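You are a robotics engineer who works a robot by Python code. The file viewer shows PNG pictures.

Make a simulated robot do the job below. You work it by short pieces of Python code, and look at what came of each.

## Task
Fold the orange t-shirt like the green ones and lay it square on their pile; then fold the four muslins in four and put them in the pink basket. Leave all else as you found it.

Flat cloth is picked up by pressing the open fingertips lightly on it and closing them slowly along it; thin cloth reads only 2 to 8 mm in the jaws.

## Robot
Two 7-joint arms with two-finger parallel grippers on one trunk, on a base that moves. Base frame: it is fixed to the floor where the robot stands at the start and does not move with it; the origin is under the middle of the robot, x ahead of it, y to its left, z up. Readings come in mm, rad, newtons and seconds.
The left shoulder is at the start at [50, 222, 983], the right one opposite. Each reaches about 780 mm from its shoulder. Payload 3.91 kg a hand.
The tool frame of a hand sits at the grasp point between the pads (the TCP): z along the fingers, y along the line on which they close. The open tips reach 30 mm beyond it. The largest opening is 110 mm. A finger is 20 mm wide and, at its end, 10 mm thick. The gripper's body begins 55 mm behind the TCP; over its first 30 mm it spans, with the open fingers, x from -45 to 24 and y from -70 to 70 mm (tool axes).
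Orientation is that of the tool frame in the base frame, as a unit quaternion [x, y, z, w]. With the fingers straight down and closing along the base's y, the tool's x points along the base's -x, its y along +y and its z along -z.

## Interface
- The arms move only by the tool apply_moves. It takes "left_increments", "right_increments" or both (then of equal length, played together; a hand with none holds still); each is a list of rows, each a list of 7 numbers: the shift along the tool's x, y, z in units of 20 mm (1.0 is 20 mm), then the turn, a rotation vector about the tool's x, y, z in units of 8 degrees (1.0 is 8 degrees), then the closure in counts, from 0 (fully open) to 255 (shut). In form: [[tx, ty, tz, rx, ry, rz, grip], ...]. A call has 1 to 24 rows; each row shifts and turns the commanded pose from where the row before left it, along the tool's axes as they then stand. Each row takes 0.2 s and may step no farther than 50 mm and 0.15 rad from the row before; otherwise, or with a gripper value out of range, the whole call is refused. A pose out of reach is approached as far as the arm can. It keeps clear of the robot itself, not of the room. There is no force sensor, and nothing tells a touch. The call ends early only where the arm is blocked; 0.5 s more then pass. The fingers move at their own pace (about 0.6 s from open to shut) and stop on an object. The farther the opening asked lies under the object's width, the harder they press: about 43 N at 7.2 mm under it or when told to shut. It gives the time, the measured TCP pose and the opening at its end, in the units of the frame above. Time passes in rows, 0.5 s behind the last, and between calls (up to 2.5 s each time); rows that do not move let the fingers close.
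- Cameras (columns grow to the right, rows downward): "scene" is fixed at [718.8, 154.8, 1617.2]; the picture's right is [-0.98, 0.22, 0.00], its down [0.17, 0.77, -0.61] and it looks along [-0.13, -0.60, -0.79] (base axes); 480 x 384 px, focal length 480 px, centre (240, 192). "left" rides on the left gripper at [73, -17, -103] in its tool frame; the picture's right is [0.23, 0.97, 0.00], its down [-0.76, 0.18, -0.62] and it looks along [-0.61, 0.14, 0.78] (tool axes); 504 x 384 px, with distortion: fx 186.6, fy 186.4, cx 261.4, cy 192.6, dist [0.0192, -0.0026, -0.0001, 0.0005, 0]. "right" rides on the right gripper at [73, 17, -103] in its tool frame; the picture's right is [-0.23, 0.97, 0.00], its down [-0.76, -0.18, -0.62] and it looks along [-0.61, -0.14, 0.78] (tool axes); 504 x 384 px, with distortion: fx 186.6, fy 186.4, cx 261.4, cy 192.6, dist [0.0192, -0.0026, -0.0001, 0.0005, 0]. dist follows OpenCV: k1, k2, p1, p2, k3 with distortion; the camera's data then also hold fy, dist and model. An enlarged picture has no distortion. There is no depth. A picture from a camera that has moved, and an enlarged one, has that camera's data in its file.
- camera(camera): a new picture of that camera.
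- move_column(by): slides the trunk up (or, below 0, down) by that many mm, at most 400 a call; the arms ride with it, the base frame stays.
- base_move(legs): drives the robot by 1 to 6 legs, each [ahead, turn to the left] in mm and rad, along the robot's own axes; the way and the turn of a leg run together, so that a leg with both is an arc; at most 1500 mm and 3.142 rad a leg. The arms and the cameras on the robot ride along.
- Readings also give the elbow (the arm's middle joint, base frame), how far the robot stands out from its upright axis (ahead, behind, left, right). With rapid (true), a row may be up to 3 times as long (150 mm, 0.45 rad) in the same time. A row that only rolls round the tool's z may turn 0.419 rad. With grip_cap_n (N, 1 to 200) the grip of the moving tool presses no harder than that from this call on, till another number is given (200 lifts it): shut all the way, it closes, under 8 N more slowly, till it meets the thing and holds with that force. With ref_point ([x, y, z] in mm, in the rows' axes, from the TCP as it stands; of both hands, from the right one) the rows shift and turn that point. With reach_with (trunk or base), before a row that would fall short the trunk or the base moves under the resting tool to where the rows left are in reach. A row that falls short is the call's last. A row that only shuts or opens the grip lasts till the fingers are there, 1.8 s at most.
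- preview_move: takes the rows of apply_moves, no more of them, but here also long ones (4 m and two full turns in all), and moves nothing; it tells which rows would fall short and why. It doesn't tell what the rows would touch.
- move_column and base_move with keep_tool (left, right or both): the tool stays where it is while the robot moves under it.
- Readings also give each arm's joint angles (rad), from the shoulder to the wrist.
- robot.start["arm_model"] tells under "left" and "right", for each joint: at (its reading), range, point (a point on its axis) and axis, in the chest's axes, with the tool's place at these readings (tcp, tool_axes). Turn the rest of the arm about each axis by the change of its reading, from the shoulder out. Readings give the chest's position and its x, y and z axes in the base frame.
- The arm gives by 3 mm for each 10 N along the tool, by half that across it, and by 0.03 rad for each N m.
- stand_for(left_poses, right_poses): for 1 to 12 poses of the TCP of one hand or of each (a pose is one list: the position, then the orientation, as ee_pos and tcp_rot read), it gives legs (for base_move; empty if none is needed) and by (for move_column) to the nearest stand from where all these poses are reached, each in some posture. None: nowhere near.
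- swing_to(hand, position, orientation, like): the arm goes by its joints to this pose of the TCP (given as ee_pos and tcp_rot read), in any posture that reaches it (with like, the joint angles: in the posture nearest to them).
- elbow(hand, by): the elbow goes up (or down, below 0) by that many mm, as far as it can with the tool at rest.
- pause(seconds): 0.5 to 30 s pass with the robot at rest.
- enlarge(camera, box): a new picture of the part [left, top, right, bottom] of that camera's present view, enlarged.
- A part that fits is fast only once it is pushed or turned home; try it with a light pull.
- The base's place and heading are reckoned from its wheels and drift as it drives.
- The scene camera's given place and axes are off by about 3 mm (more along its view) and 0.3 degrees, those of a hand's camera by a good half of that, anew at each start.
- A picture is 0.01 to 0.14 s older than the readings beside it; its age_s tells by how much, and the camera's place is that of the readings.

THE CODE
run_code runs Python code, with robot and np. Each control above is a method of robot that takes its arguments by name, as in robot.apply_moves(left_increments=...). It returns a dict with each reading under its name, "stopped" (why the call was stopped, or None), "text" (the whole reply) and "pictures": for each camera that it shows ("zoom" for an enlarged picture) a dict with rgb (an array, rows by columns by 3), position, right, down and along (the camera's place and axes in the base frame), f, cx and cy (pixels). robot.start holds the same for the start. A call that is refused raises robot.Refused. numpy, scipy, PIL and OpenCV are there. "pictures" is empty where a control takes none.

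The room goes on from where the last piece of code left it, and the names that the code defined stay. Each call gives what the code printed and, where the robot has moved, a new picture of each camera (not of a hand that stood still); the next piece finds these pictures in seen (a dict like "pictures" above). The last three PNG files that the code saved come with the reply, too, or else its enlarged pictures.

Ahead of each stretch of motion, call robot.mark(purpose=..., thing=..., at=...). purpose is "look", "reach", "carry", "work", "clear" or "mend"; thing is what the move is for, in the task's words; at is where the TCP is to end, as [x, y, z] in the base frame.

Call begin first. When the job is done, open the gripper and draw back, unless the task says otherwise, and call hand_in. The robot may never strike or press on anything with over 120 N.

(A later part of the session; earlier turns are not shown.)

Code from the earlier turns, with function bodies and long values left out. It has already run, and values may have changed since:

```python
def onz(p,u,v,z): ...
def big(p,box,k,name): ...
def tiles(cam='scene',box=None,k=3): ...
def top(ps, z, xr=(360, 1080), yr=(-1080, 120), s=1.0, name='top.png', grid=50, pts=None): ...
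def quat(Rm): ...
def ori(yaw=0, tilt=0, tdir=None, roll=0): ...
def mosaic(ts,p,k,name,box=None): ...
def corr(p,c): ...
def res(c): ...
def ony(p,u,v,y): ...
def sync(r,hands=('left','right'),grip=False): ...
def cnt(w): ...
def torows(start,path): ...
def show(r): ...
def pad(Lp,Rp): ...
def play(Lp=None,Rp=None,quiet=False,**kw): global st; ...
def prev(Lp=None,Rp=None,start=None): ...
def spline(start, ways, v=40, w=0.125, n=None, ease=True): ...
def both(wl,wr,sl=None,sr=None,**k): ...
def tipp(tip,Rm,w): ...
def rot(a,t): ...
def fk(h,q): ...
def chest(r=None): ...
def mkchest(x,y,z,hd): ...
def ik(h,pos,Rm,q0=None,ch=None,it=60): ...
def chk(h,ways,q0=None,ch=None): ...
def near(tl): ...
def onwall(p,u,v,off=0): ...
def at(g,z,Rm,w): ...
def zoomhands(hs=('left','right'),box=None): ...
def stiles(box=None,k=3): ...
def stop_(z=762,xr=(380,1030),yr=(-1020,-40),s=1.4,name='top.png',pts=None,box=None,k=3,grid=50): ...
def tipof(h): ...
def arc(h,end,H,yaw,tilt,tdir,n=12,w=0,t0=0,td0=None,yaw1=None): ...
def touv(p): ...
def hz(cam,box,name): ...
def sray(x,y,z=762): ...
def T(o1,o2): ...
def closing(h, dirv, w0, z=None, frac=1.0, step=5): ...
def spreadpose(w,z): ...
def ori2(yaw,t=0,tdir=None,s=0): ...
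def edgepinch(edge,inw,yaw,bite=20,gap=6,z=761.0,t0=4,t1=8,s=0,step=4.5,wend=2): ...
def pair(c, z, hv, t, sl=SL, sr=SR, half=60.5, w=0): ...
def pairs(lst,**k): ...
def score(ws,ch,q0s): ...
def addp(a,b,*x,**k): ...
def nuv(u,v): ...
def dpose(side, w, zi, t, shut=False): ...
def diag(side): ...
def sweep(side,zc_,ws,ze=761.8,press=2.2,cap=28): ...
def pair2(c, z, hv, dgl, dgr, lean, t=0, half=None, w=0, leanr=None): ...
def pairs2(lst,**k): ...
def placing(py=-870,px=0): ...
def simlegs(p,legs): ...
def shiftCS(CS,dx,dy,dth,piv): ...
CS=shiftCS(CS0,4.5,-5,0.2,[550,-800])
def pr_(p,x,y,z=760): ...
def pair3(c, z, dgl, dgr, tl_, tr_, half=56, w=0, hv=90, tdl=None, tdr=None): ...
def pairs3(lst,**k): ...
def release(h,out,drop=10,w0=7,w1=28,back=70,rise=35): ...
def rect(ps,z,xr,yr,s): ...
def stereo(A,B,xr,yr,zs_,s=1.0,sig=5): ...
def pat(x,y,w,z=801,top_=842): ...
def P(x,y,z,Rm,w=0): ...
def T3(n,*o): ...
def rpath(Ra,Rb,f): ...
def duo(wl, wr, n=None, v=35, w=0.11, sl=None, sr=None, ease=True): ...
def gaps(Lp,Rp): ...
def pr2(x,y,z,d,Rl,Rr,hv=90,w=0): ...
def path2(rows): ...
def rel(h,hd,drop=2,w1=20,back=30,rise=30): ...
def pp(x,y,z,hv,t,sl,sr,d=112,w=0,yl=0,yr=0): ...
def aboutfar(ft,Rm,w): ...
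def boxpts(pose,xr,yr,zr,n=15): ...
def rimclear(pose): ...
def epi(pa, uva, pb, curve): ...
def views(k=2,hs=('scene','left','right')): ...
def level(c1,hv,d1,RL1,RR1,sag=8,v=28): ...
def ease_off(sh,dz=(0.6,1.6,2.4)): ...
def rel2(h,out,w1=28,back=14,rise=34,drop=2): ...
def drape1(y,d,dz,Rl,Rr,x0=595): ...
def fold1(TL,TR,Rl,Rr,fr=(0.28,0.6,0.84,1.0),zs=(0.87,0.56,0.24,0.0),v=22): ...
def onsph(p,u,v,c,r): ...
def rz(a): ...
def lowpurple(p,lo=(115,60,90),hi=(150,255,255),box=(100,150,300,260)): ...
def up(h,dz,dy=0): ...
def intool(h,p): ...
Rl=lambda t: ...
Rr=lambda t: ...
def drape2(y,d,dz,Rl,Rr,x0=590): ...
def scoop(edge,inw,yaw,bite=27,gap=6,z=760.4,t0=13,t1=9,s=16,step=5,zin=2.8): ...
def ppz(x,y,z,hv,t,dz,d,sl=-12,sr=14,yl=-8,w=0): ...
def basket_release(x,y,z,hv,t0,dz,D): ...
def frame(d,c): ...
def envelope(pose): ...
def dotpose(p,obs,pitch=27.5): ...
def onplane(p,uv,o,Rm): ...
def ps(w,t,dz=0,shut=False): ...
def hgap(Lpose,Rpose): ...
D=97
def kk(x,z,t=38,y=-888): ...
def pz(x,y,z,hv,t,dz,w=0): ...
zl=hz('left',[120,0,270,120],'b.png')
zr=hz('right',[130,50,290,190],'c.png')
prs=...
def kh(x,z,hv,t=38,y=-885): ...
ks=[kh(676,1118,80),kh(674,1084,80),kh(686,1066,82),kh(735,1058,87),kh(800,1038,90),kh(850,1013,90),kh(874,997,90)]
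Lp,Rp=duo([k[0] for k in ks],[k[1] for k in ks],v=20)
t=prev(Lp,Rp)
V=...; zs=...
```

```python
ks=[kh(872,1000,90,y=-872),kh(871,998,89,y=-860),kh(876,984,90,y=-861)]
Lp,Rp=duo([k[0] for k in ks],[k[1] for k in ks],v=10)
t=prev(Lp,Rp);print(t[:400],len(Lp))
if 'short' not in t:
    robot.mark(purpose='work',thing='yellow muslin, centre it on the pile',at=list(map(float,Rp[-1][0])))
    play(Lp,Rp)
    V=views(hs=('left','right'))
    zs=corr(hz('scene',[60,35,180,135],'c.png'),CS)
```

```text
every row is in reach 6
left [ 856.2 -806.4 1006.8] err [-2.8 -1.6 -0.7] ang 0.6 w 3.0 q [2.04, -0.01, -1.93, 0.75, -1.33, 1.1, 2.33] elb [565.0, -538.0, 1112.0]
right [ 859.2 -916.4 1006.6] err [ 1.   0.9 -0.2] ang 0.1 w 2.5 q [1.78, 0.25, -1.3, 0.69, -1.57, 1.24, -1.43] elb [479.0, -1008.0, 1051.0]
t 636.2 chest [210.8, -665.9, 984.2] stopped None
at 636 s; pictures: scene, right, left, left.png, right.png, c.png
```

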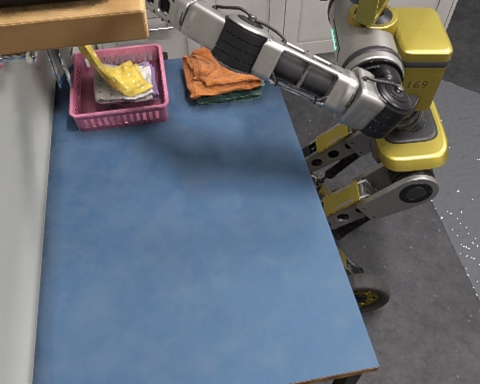

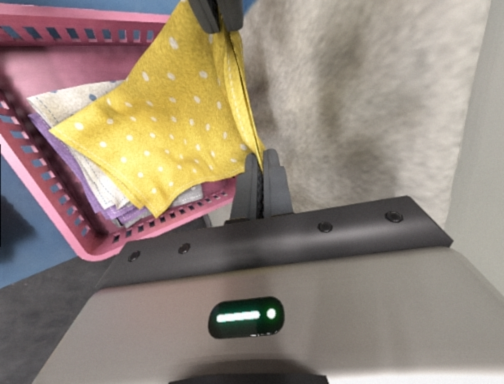

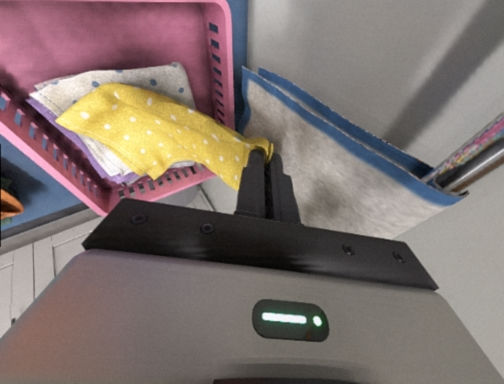

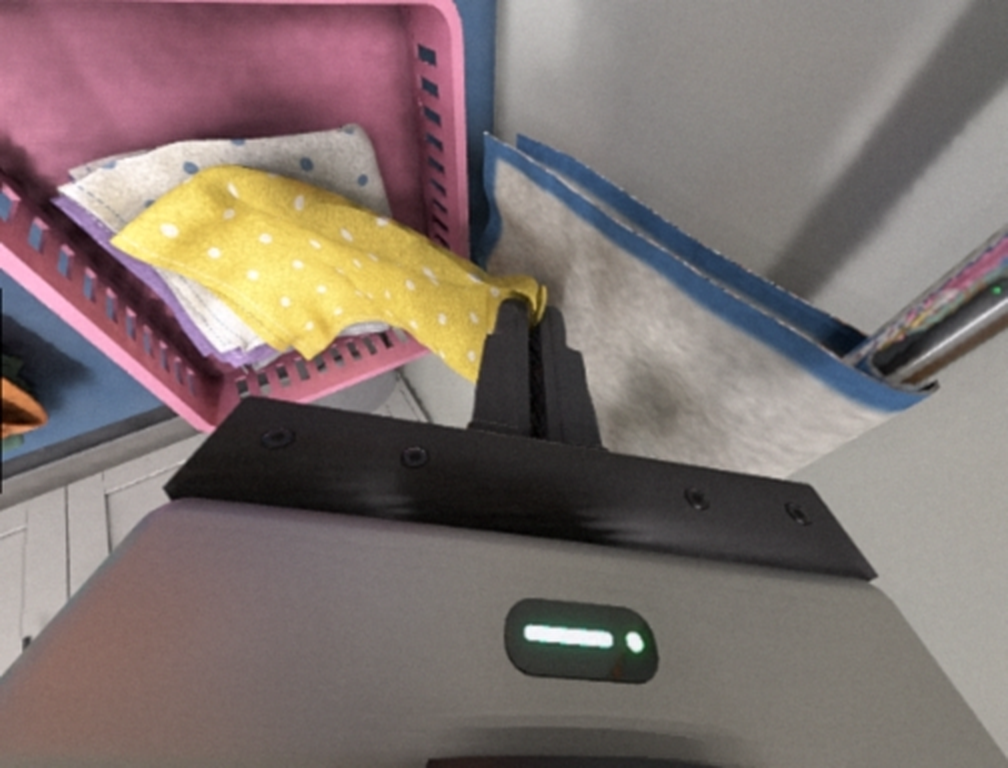

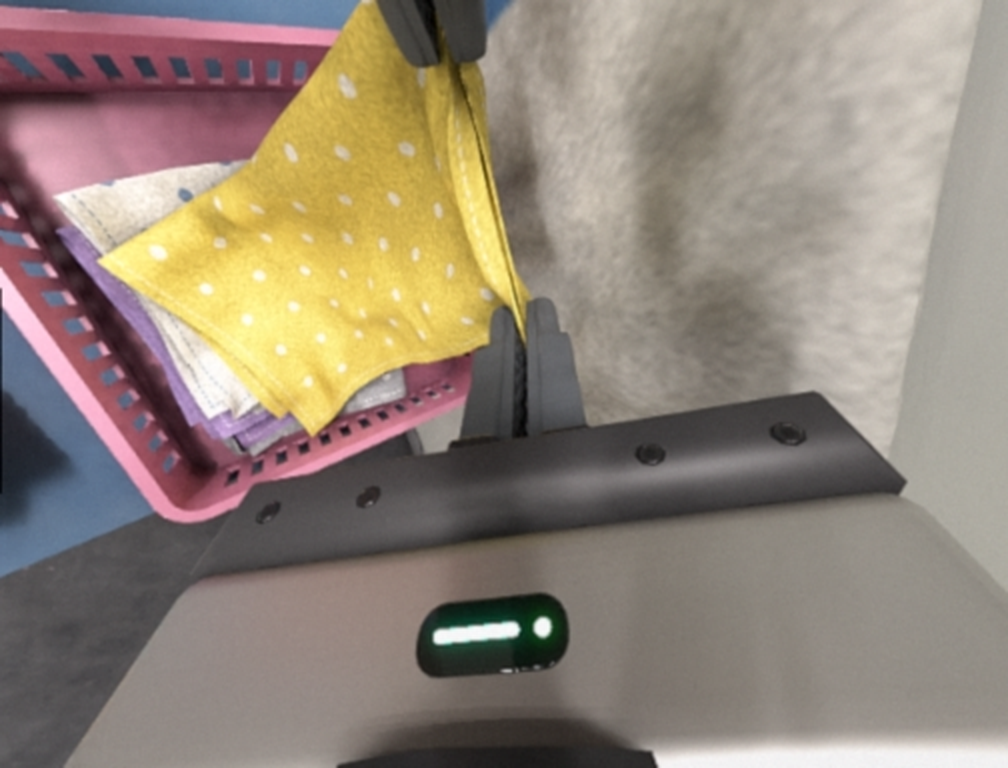

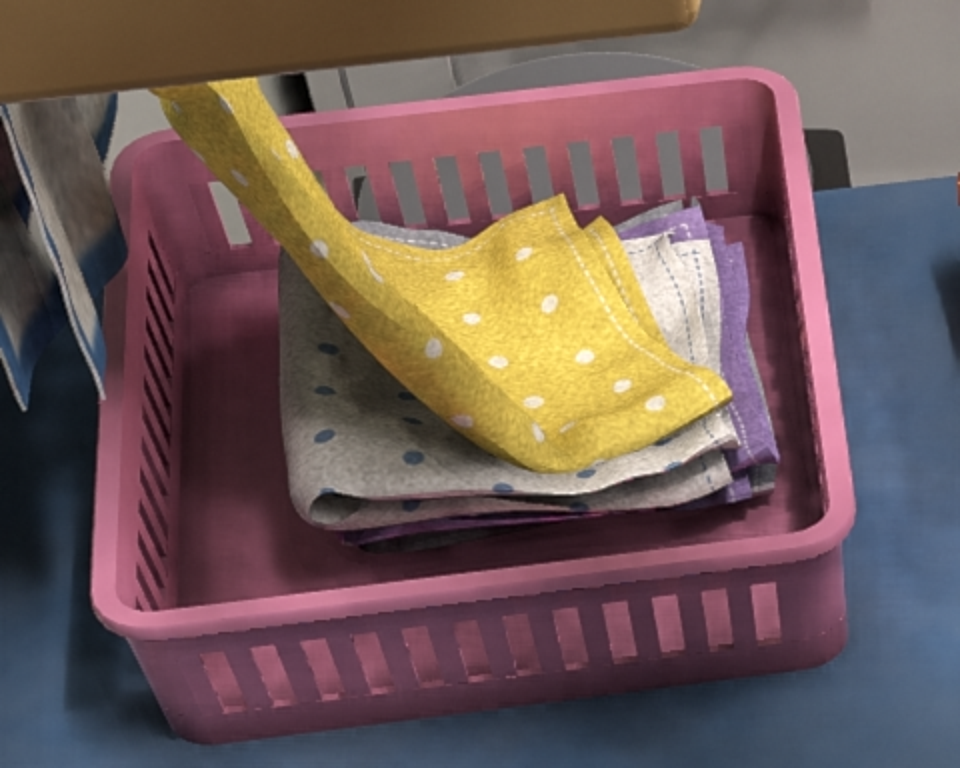

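```python
def kz(x,z,hv,dz,y=-876,t=38): return ppz(x,y,z,hv,t,dz,D,sl=-15,sr=15)
ks=[kz(835,1042,90,2,-866),kz(775,1104,88,5,-871),kz(712,1140,83,7,-875),kz(682,1130,80,8),kz(676,1108,80,8)]
Lp,Rp=duo([k[0] for k in ks],[k[1] for k in ks],v=24)
t=prev(Lp,Rp);print(t[:400],len(Lp),gaps(Lp,Rp),min(hgap(a,b) for a,b in zip(Lp[::2],Rp[::2])))
if 'short' not in t:
    robot.mark(purpose='mend',thing='yellow muslin, lay its end square on the pile',at=list(map(float,Rp[-1][0])))
    play(Lp,Rp)
    zs=corr(hz('scene',[80,20,200,120],'a.png'),CS)
    zl=hz('left',[110,0,260,120],'b.png')
    zr=hz('right',[120,50,280,190],'c.png')
```

```text
every row is in reach 14 [97, 97, 97, 97, 97, 97, 97, 97, 97, 97, 97, 97, 97, 97] 27.8
left [ 666.8 -818.3 1135.7] err [-2.2 -0.6  0.2] ang 0.3 w 3.0 q [2.45, 0.14, -1.76, 1.28, -1.18, 1.28, 2.56] elb [500.0, -481.0, 1212.0]
right [ 650.2 -926.9 1126.7] err [ 1.5  1.4 -0.1] ang 0.3 w 2.5 q [2.05, 0.74, -1.22, 1.61, -1.5, 1.59, -0.75] elb [370.0, -1120.0, 1097.0]
t 639.7 chest [210.9, -665.9, 984.2] stopped None
at 641 s; pictures: scene, right, left, a.png, b.png, c.png
```

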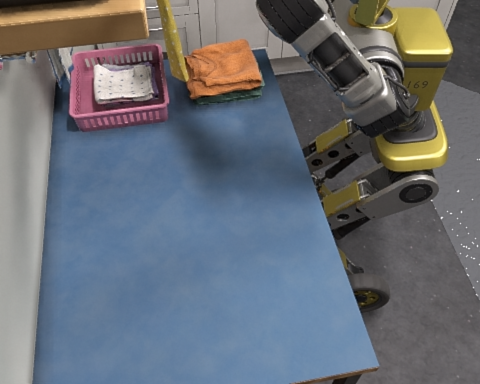

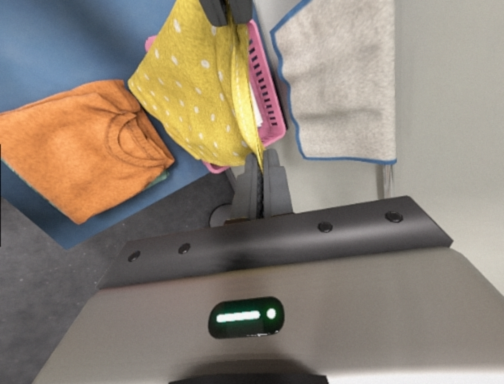

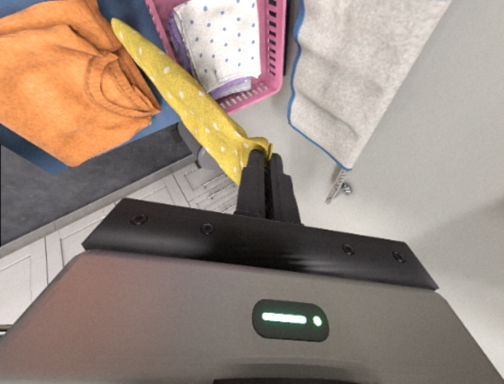

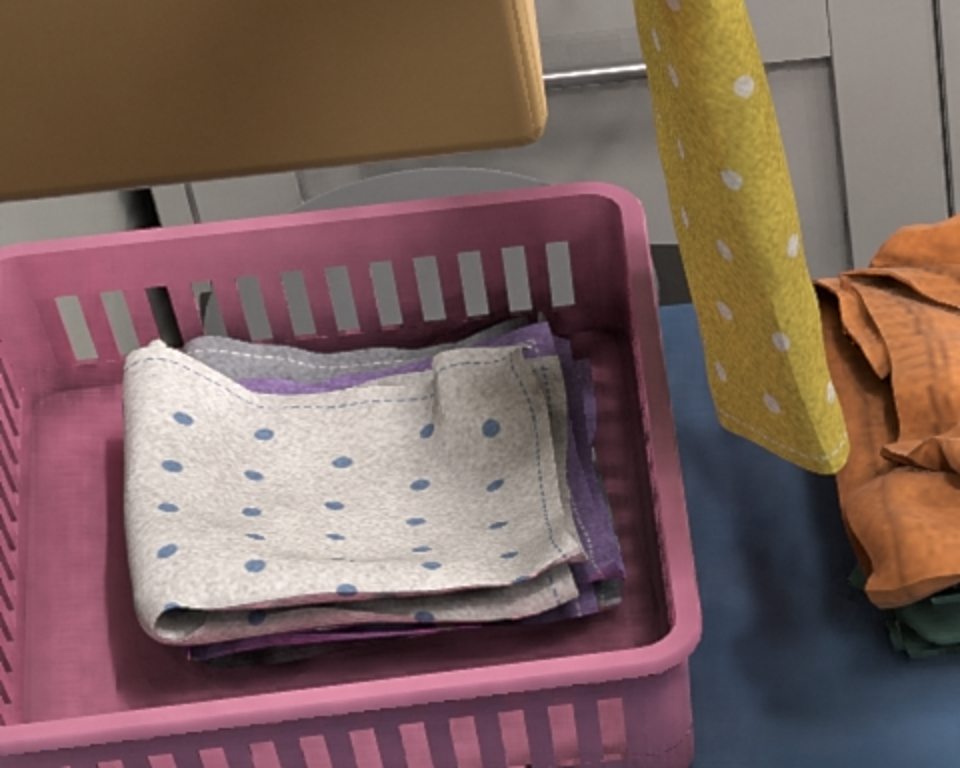

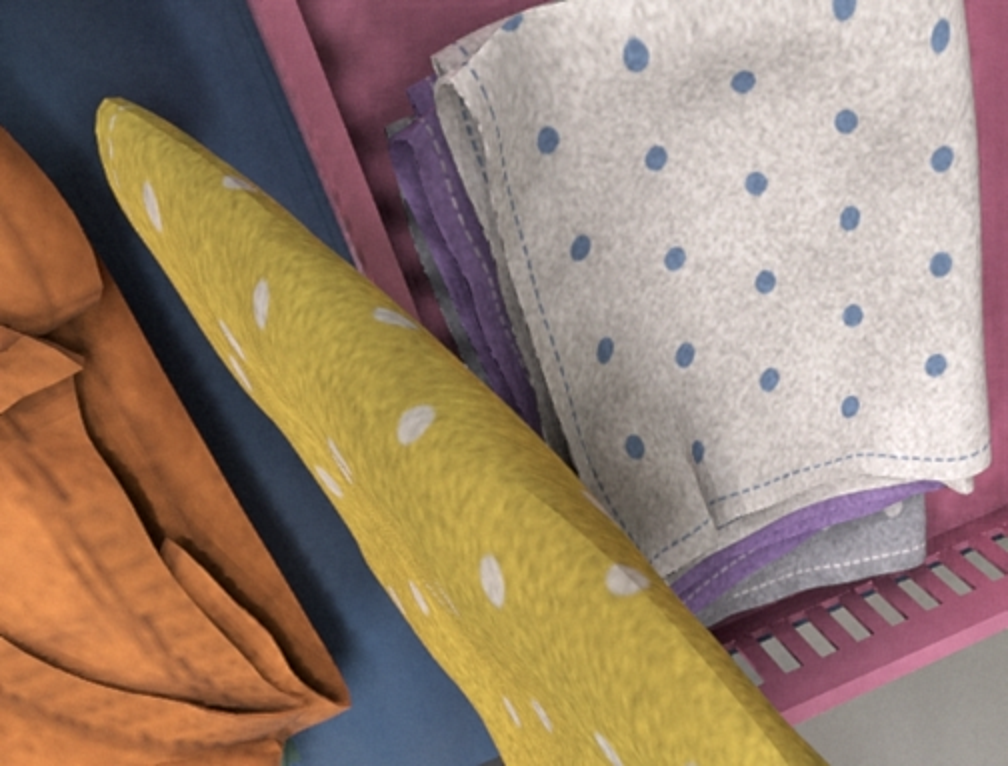

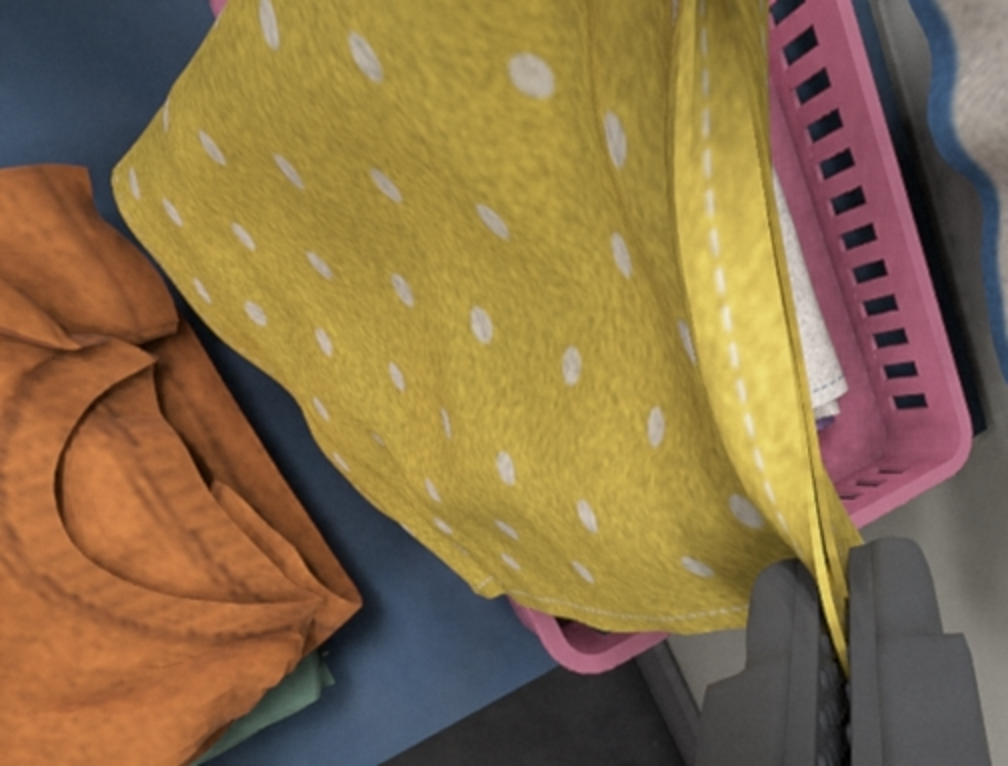

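```python
T3('yellow low left',(zs,(828,473)),(zl,(110,98)))
T3('yellow low left2',(zs,(847,450)),(zr,(112,185)))
T3('dot',(zs,(781,341)),(zl,(261,303)))
T3('shirt corner',(zl,(349,703)),(zr,(361,604)))
T3('shirt edge',(zl,(101,262)),(zr,(178,318)))
for z in (820,830,840): print(onz(zr,484/2,595/2,z),onz(zr,335/2,462/2,z),onz(zr,295/2,400/2,z),onz(zr,112/2,185/2,z))
```

```text
yellow low left [ 656.2 -790.2  845.5] [4.4, 4.4]
yellow low left2 [ 644.  -797.2  846.7] [0.6, 0.6]
dot [ 662.8 -815.6  879. ] [2.5, 2.5]
shirt corner [ 642.7 -932.2  813.8] [0.6, 0.6]
shirt edge [ 644.8 -827.   795.7] [0.3, 0.3]
[ 683.  -948.9  820. ] [ 660.7 -885.6  820. ] [ 660.  -863.3  820. ] [ 646.5 -791.8  820. ]
[ 681.  -947.1  830. ] [ 659.2 -885.3  830. ] [ 658.5 -863.6  830. ] [ 645.3 -793.8  830. ]
[ 678.9 -945.2  840. ] [ 657.8 -885.   840. ] [ 657.  -863.8  840. ] [ 644.2 -795.8  840. ]
at 641 s; pictures: none, as the robot has not moved
```

```python
ks=[kz(684,1086,80,8,-878),kz(696,1068,82,8,-880),kz(740,1058,85,8,-880),kz(800,1038,88,8,-880),kz(848,1013,89,7,-880),kz(872,995,90,6,-880)]
Lp,Rp=duo([k[0] for k in ks],[k[1] for k in ks],v=20)
t=prev(Lp,Rp);print(t[:400],gaps(Lp,Rp),min(hgap(a,b) for a,b in zip(Lp[::2],Rp[::2])),envelope(Lp[-1]),envelope(Rp[-1]))
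if 'short' not in t:
    robot.mark(purpose='carry',thing='yellow muslin into the pink basket',at=list(map(float,Rp[-1][0])))
    play(Lp,Rp)
    V=views(hs=('left','right'))
    zs=corr(hz('scene',[60,35,180,135],'c.png'),CS)
```

```text
every row is in reach [97, 97, 97, 97, 97, 97, 97, 97, 97, 97, 97, 97, 97, 97] 27.6 {'body_x': np.float64(884.9), 'body_z': np.float64(1019.0), 'fing_x': np.float64(882.5), 'fing_z': np.float64(990.7)} {'body_x': np.float64(883.8), 'body_z': np.float64(1004.4), 'fing_x': np.float64(881.5), 'fing_z': np.float64(983.8)}
left [ 852.8 -824.5 1020.8] err [-2.2 -0.7 -0.7] ang 0.7 w 3.0 q [2.03, -0.1, -1.91, 0.61, -1.3, 1.14, 2.27] elb [557.0, -564.0, 1110.0]
right [ 855.9 -935.2 1014.5] err [ 1.7  1.1 -0.3] ang 0.3 w 2.5 q [1.79, 0.27, -1.29, 0.67, -1.56, 1.26, -1.46] elb [475.0, -1015.0, 1055.0]
t 644.9 chest [210.9, -665.9, 984.4] stopped None
at 645 s; pictures: scene, right, left, left.png, right.png, c.png
```

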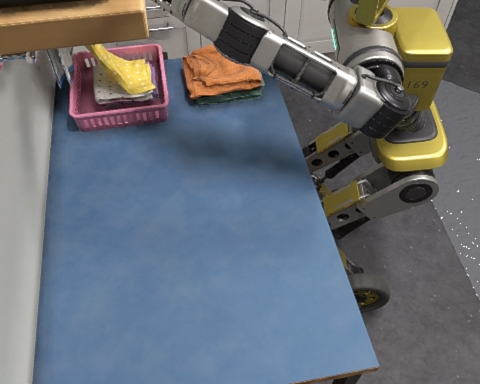

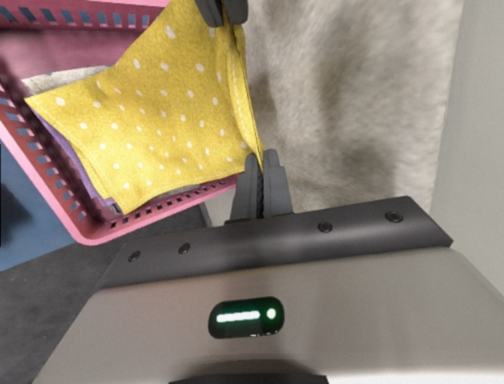

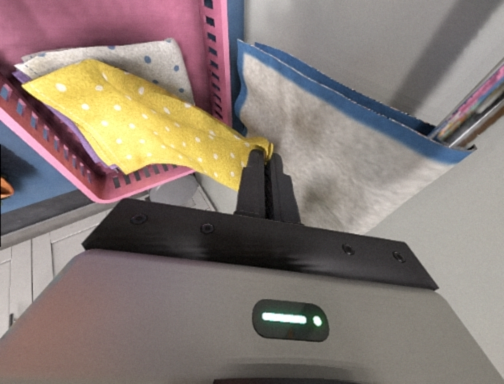

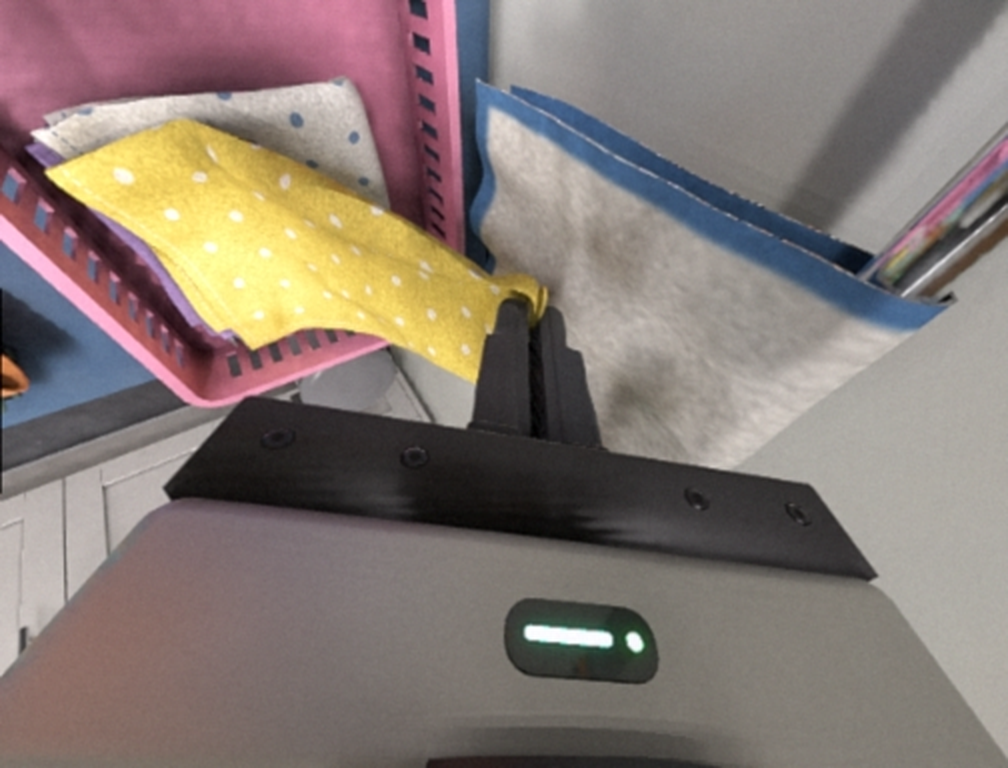

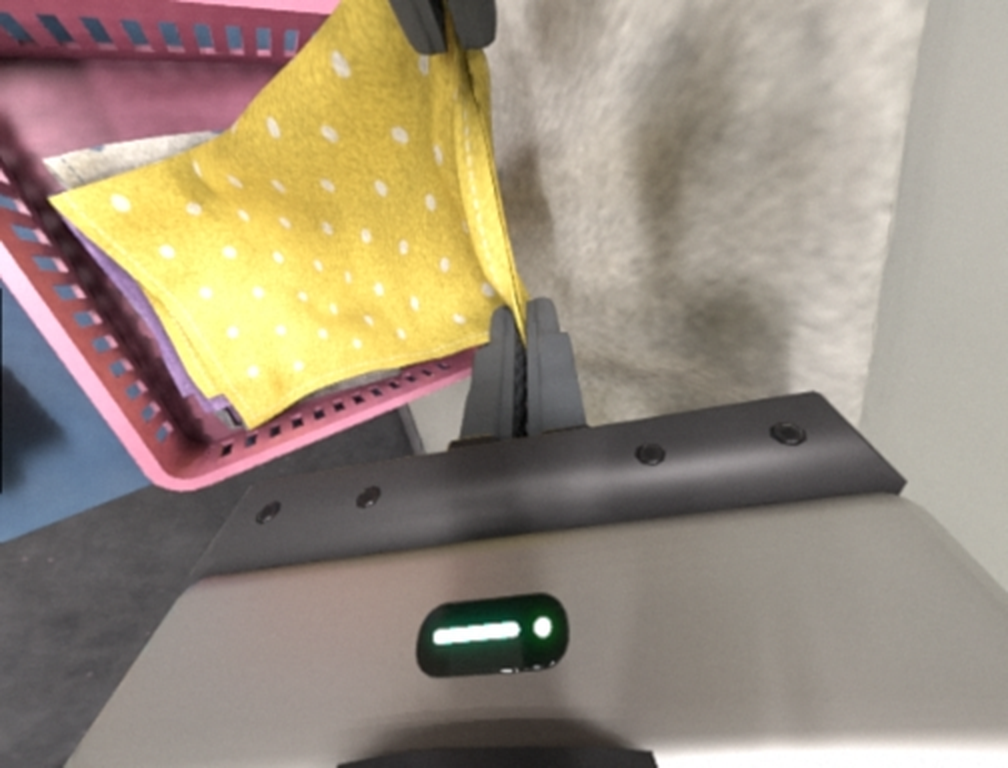

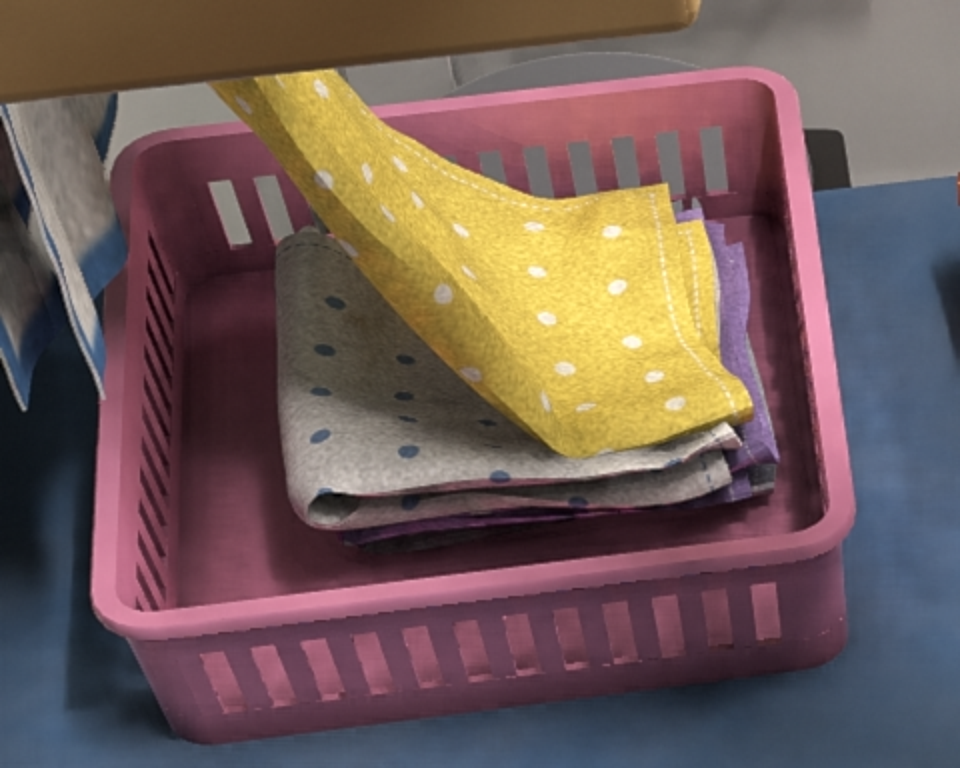

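```python
CL=T3('near left',(zs,(752,410)),(V['left'],(46,172)),(V['right'],(48,201)))
CR=T3('near right top',(zs,(667,183)),(V['left'],(251,350)),(V['right'],(249,430)))
CR2=T3('near right low',(zs,(704,219)),(V['right'],(207,398)))
T3('dot1',(zs,(675,404)),(V['left'],(123,176)),(V['right'],(120,203)))
T3('dot2',(zs,(654,377)),(V['left'],(172,214)),(V['right'],(167,252)))
T3('dot4',(zs,(617,287)),(V['left'],(240,283)),(V['right'],(233,331)))
T3('dot5',(zs,(612,231)),(V['left'],(259,313)),(V['right'],(253,372)))
T3('kink',(zs,(570,457)),(V['left'],(183,120)))
print(tipof('left'),tipof('right'))
```

```text
near left [ 726.7 -828.8  804.7] [0.4, 0.6, 0.5]
near right top [ 744.8 -986.1  782.7] [0.9, 1.1, 0.9]
near right low [ 734.2 -952.   789.5] [1.3, 1.3]
dot1 [ 752.1 -834.1  807.1] [0.6, 0.7, 0.6]
dot2 [ 758.4 -860.6  797.8] [0.8, 0.7, 0.6]
dot4 [ 767.5 -914.5  795.4] [1.6, 1.4, 1.2]
dot5 [ 766.5 -944.1  795.8] [1.4, 1.0, 0.6]
kink [ 788.4 -815.2  806.2] [0.7, 0.7]
[ 872.  -831.5  998. ] [ 872.  -928.5  992. ]
at 645 s; pictures: none, as the robot has not moved
```

```python
ks=[pz(879,-883,962,90,38,6),pz(851,-887,928,91,35,7),pz(807,-891,888,93,29,9),pz(773,-894,847,94,22,11),pz(749,-895,814,95,16,13)]
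Lp,Rp=duo([k[0] for k in ks],[k[1] for k in ks],v=20)
t=prev(Lp,Rp);print(t[:400],gaps(Lp,Rp),min(hgap(a,b) for a,b in zip(Lp[::2],Rp[::2])),rimclear(Lp[-1]),rimclear(Rp[-1]),envelope(Lp[1]),envelope(Rp[1]))
if 'short' not in t:
    robot.mark(purpose='work',thing='yellow muslin, second fold',at=list(map(float,Rp[-1][0])))
    play(Lp,Rp)
    V=views(hs=('left','right'))
    zs=corr(hz('scene',[60,35,180,135],'c.png'),CS)
```

```text
every row is in reach [97, 97, 97, 97, 97, 97, 97, 97, 98, 98, 98, 98, 98] 24.7 (np.float64(67.5), np.float64(74.9)) (np.float64(48.5), None) {'body_x': np.float64(891.8), 'body_z': np.float64(990.1), 'fing_x': np.float64(889.4), 'fing_z': np.float64(961.8)} {'body_x': np.float64(890.7), 'body_z': np.float64(975.6), 'fing_x': np.float64(888.4), 'fing_z': np.float64(955.0)}
left [ 734.3 -840.7  848.6] err [-2.9 -1.1 -0.1] ang 0.2 w 3.0 q [1.93, 0.02, -2.0, 1.19, -1.25, 1.04, 2.8] elb [580.0, -533.0, 1082.0]
right [ 747.  -951.6  835. ] err [ 1.1  0.1 -0.4] ang 0.3 w 2.5 q [1.52, 0.6, -1.38, 1.23, -1.5, 1.36, -1.3] elb [429.0, -1097.0, 975.0]
t 648.3 chest [210.9, -665.9, 984.2] stopped None
at 648 s; pictures: scene, right, left, left.png, right.png, c.png
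```

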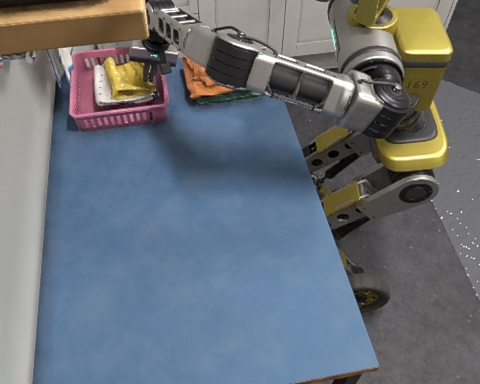

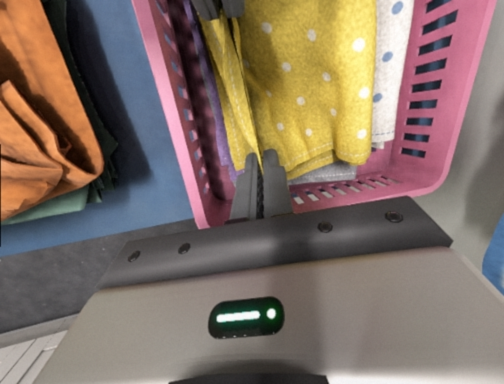

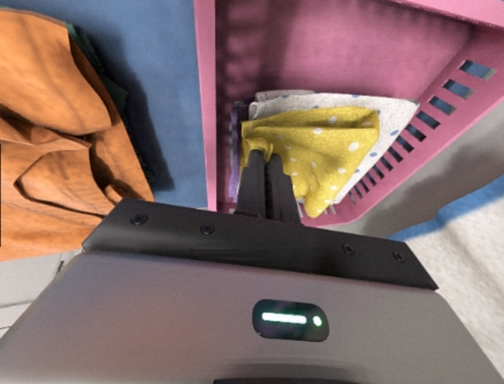

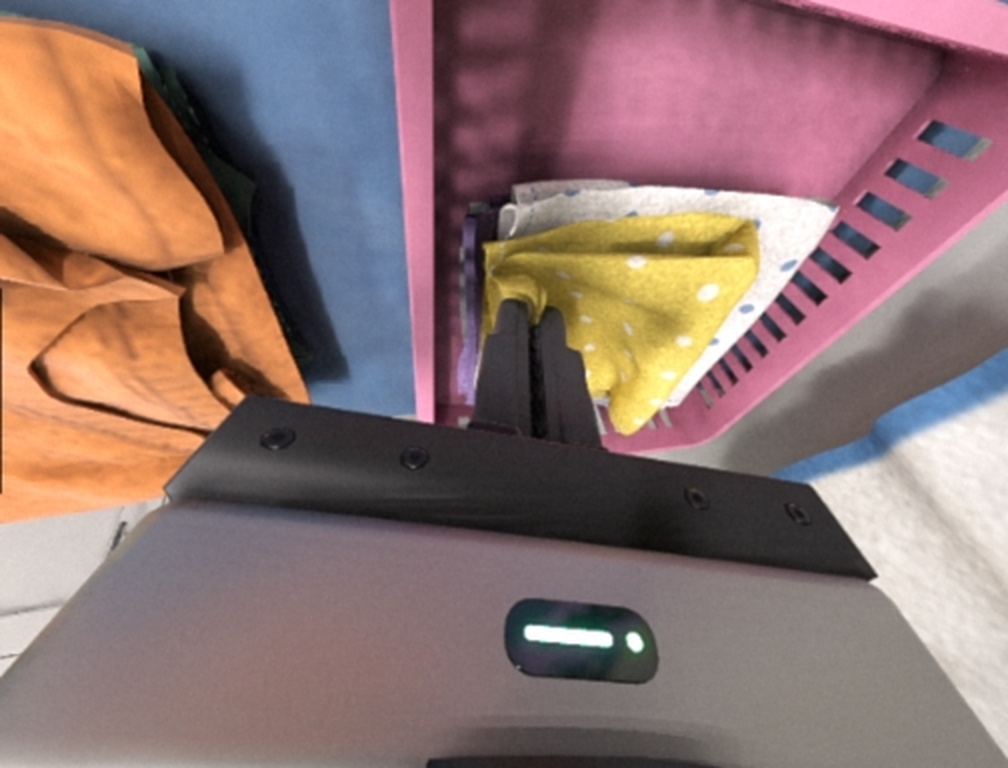

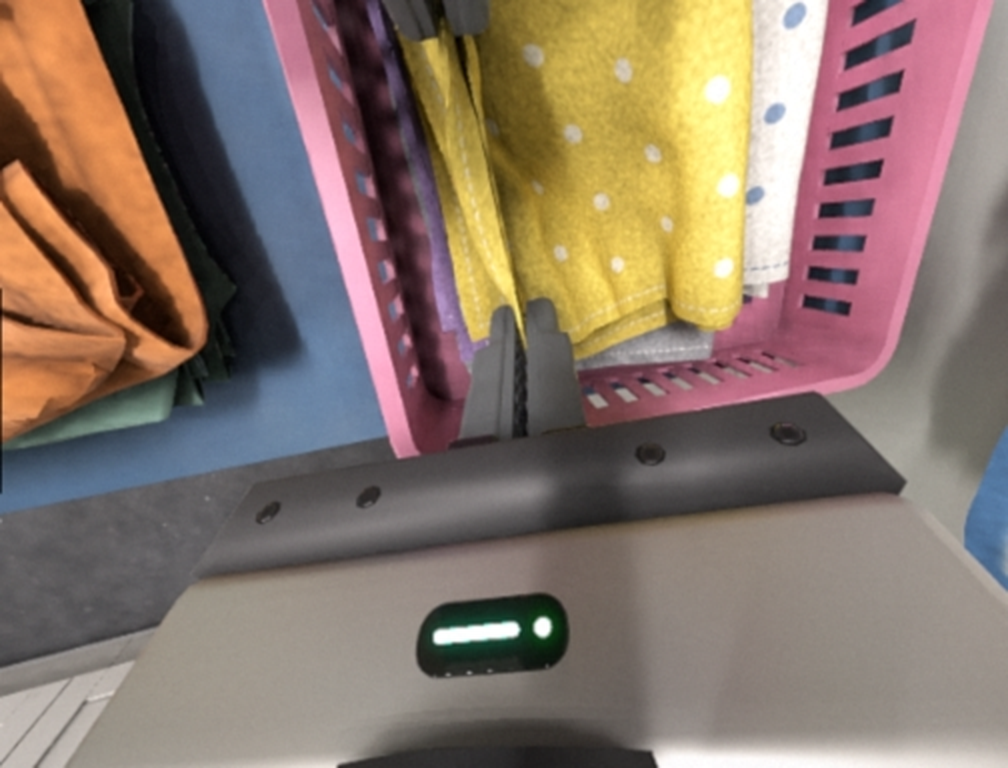

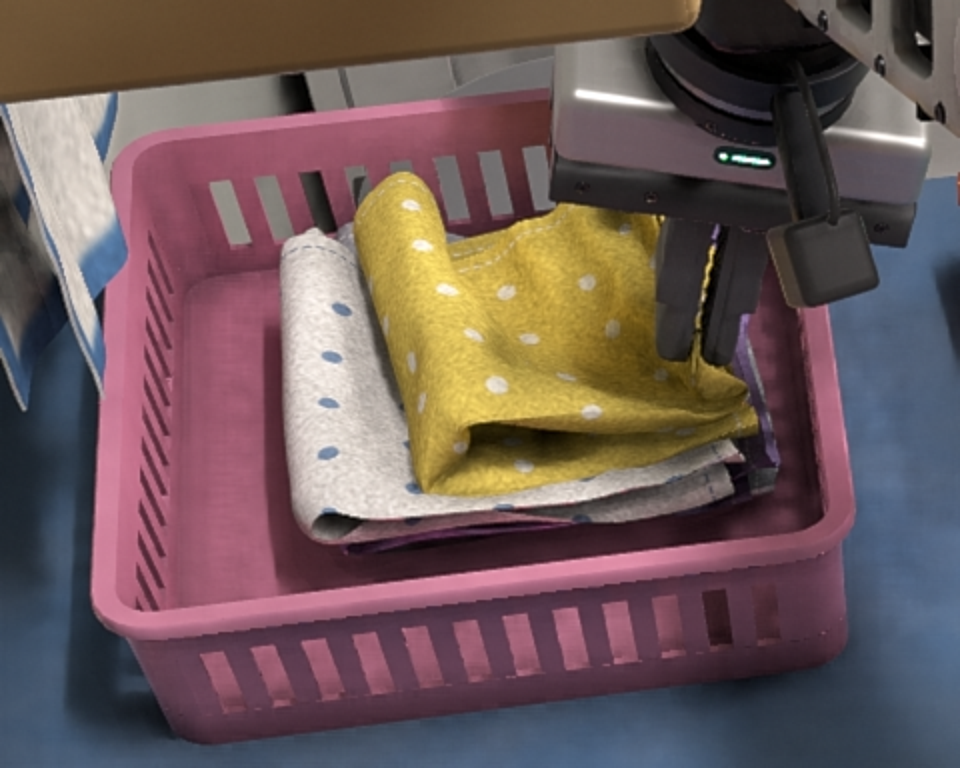

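```python
ks=[pz(749+a,-895,814+b,95,16+c,13,w=w) for a,b,c,w in ((-3,0,-3,12),(-7,2,-6,24),(-9,8,-7,24),(-12,18,-8,24),(-16,33,-6,30),(-20,51,-2,30),(-22,62,0,30))]
Lp,Rp=[k[0] for k in ks],[k[1] for k in ks]
t=prev(Lp,Rp);print(t[:400],[rimclear(x) for x in Rp[:3]],min(hgap(a,b) for a,b in zip(Lp,Rp)))
if 'short' not in t:
    robot.mark(purpose='clear',thing='yellow muslin',at=list(map(float,Rp[-1][0])))
    play(Lp,Rp)
    V=views(hs=('left','right'))
    zs=corr(hz('scene',[60,35,180,135],'c.png'),CS)
```

```text
every row is in reach [(np.float64(51.6), None), (np.float64(56.5), None), (np.float64(63.4), None)] 24.3
left [ 713.2 -840.1  911.5] err [-2.  -0.5  0.8] ang 0.5 w 30.0 q [2.05, 0.04, -1.93, 1.23, -1.19, 1.14, 2.81] elb [568.0, -524.0, 1115.0]
right [ 725.2 -951.8  897.4] err [ 1.3 -0.1  0. ] ang 0.1 w 30.5 q [1.62, 0.65, -1.34, 1.31, -1.45, 1.48, -1.24] elb [419.0, -1107.0, 1001.0]
t 650.3 chest [211.0, -665.9, 984.2] stopped None
at 650 s; pictures: scene, right, left, left.png, right.png, c.png
```

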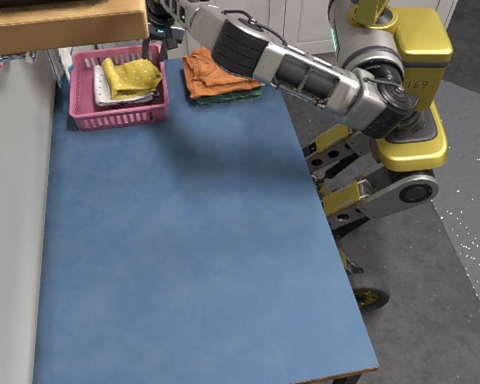

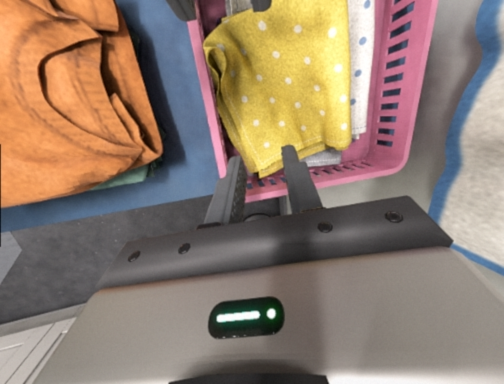

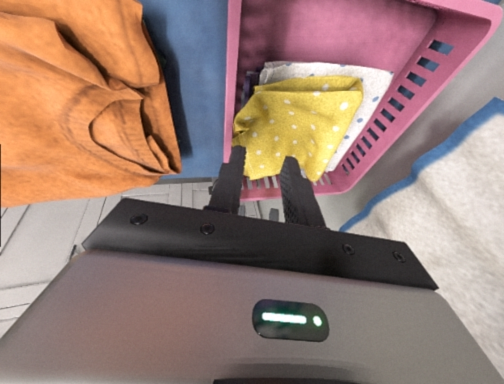

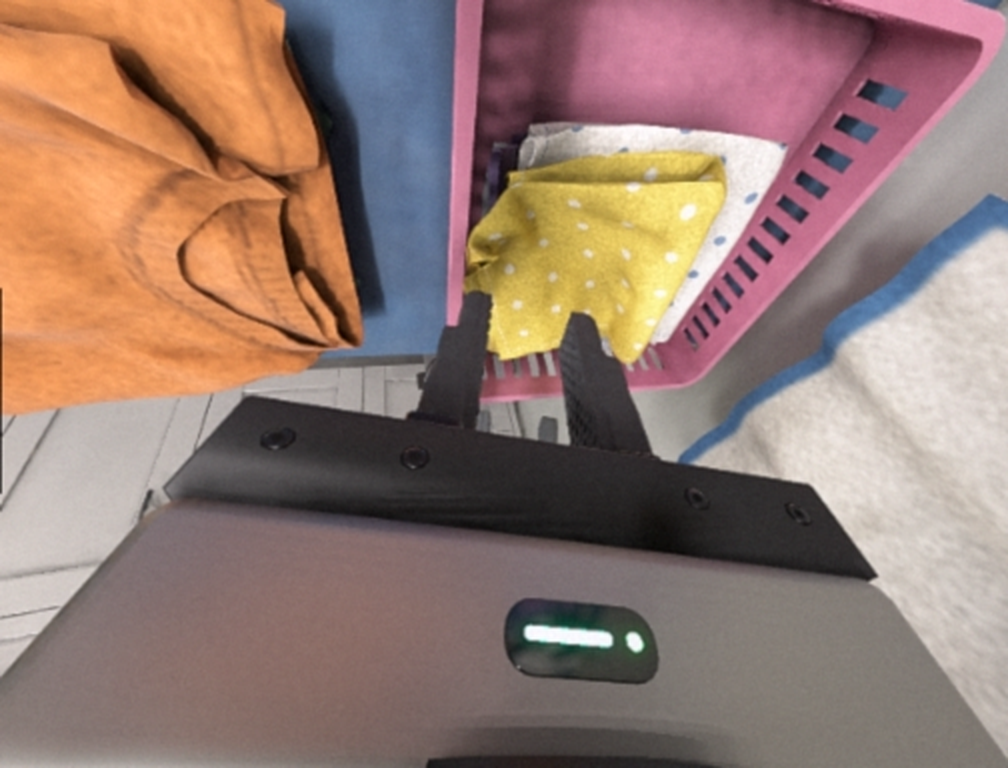

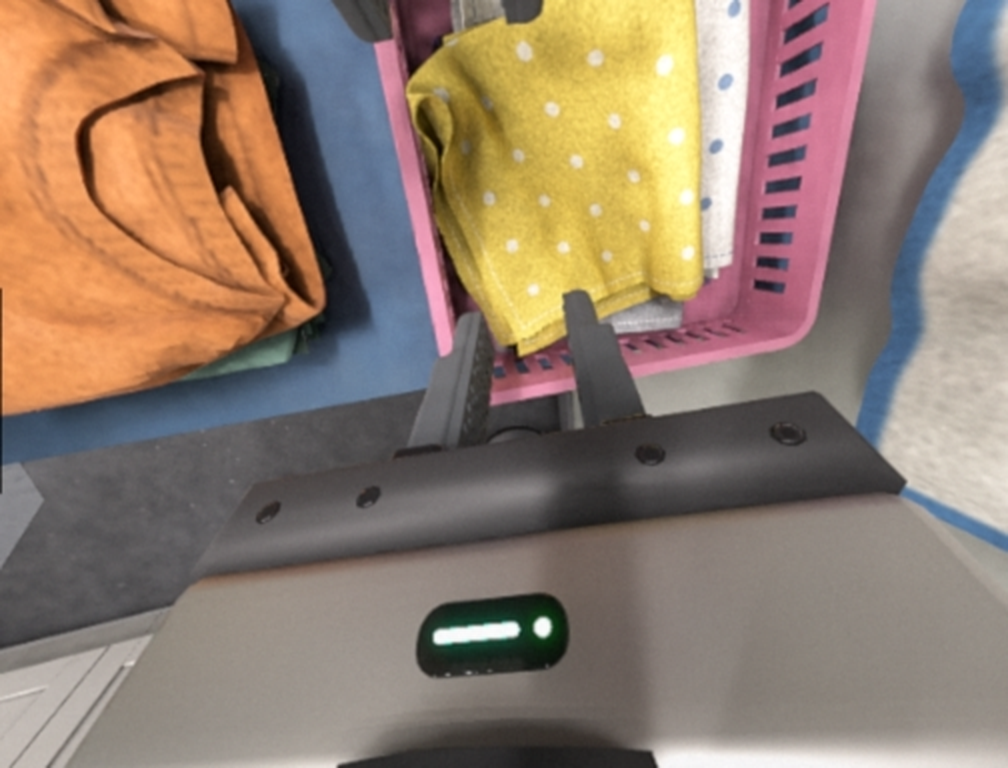

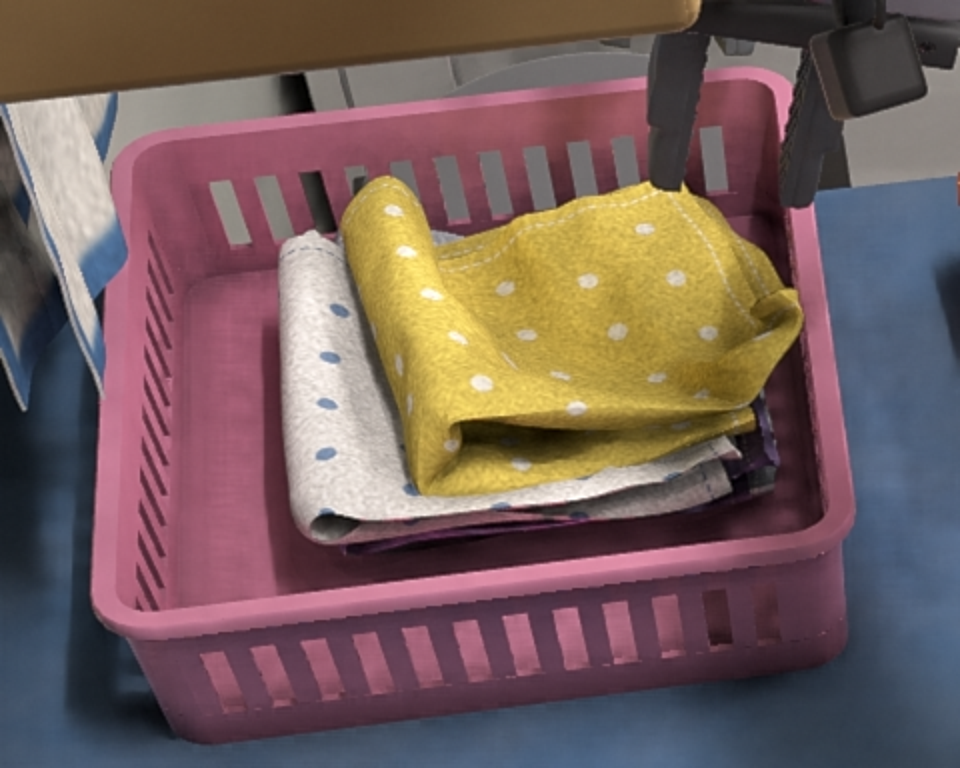

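```python
zl=hz('left',[210,65,320,165],'a.png')
zr=hz('right',[185,0,295,100],'b.png')
zs=corr(hz('scene',[120,55,180,105],'c.png'),CS)
```

```text
at 650 s; pictures: a.png, b.png, c.png
```

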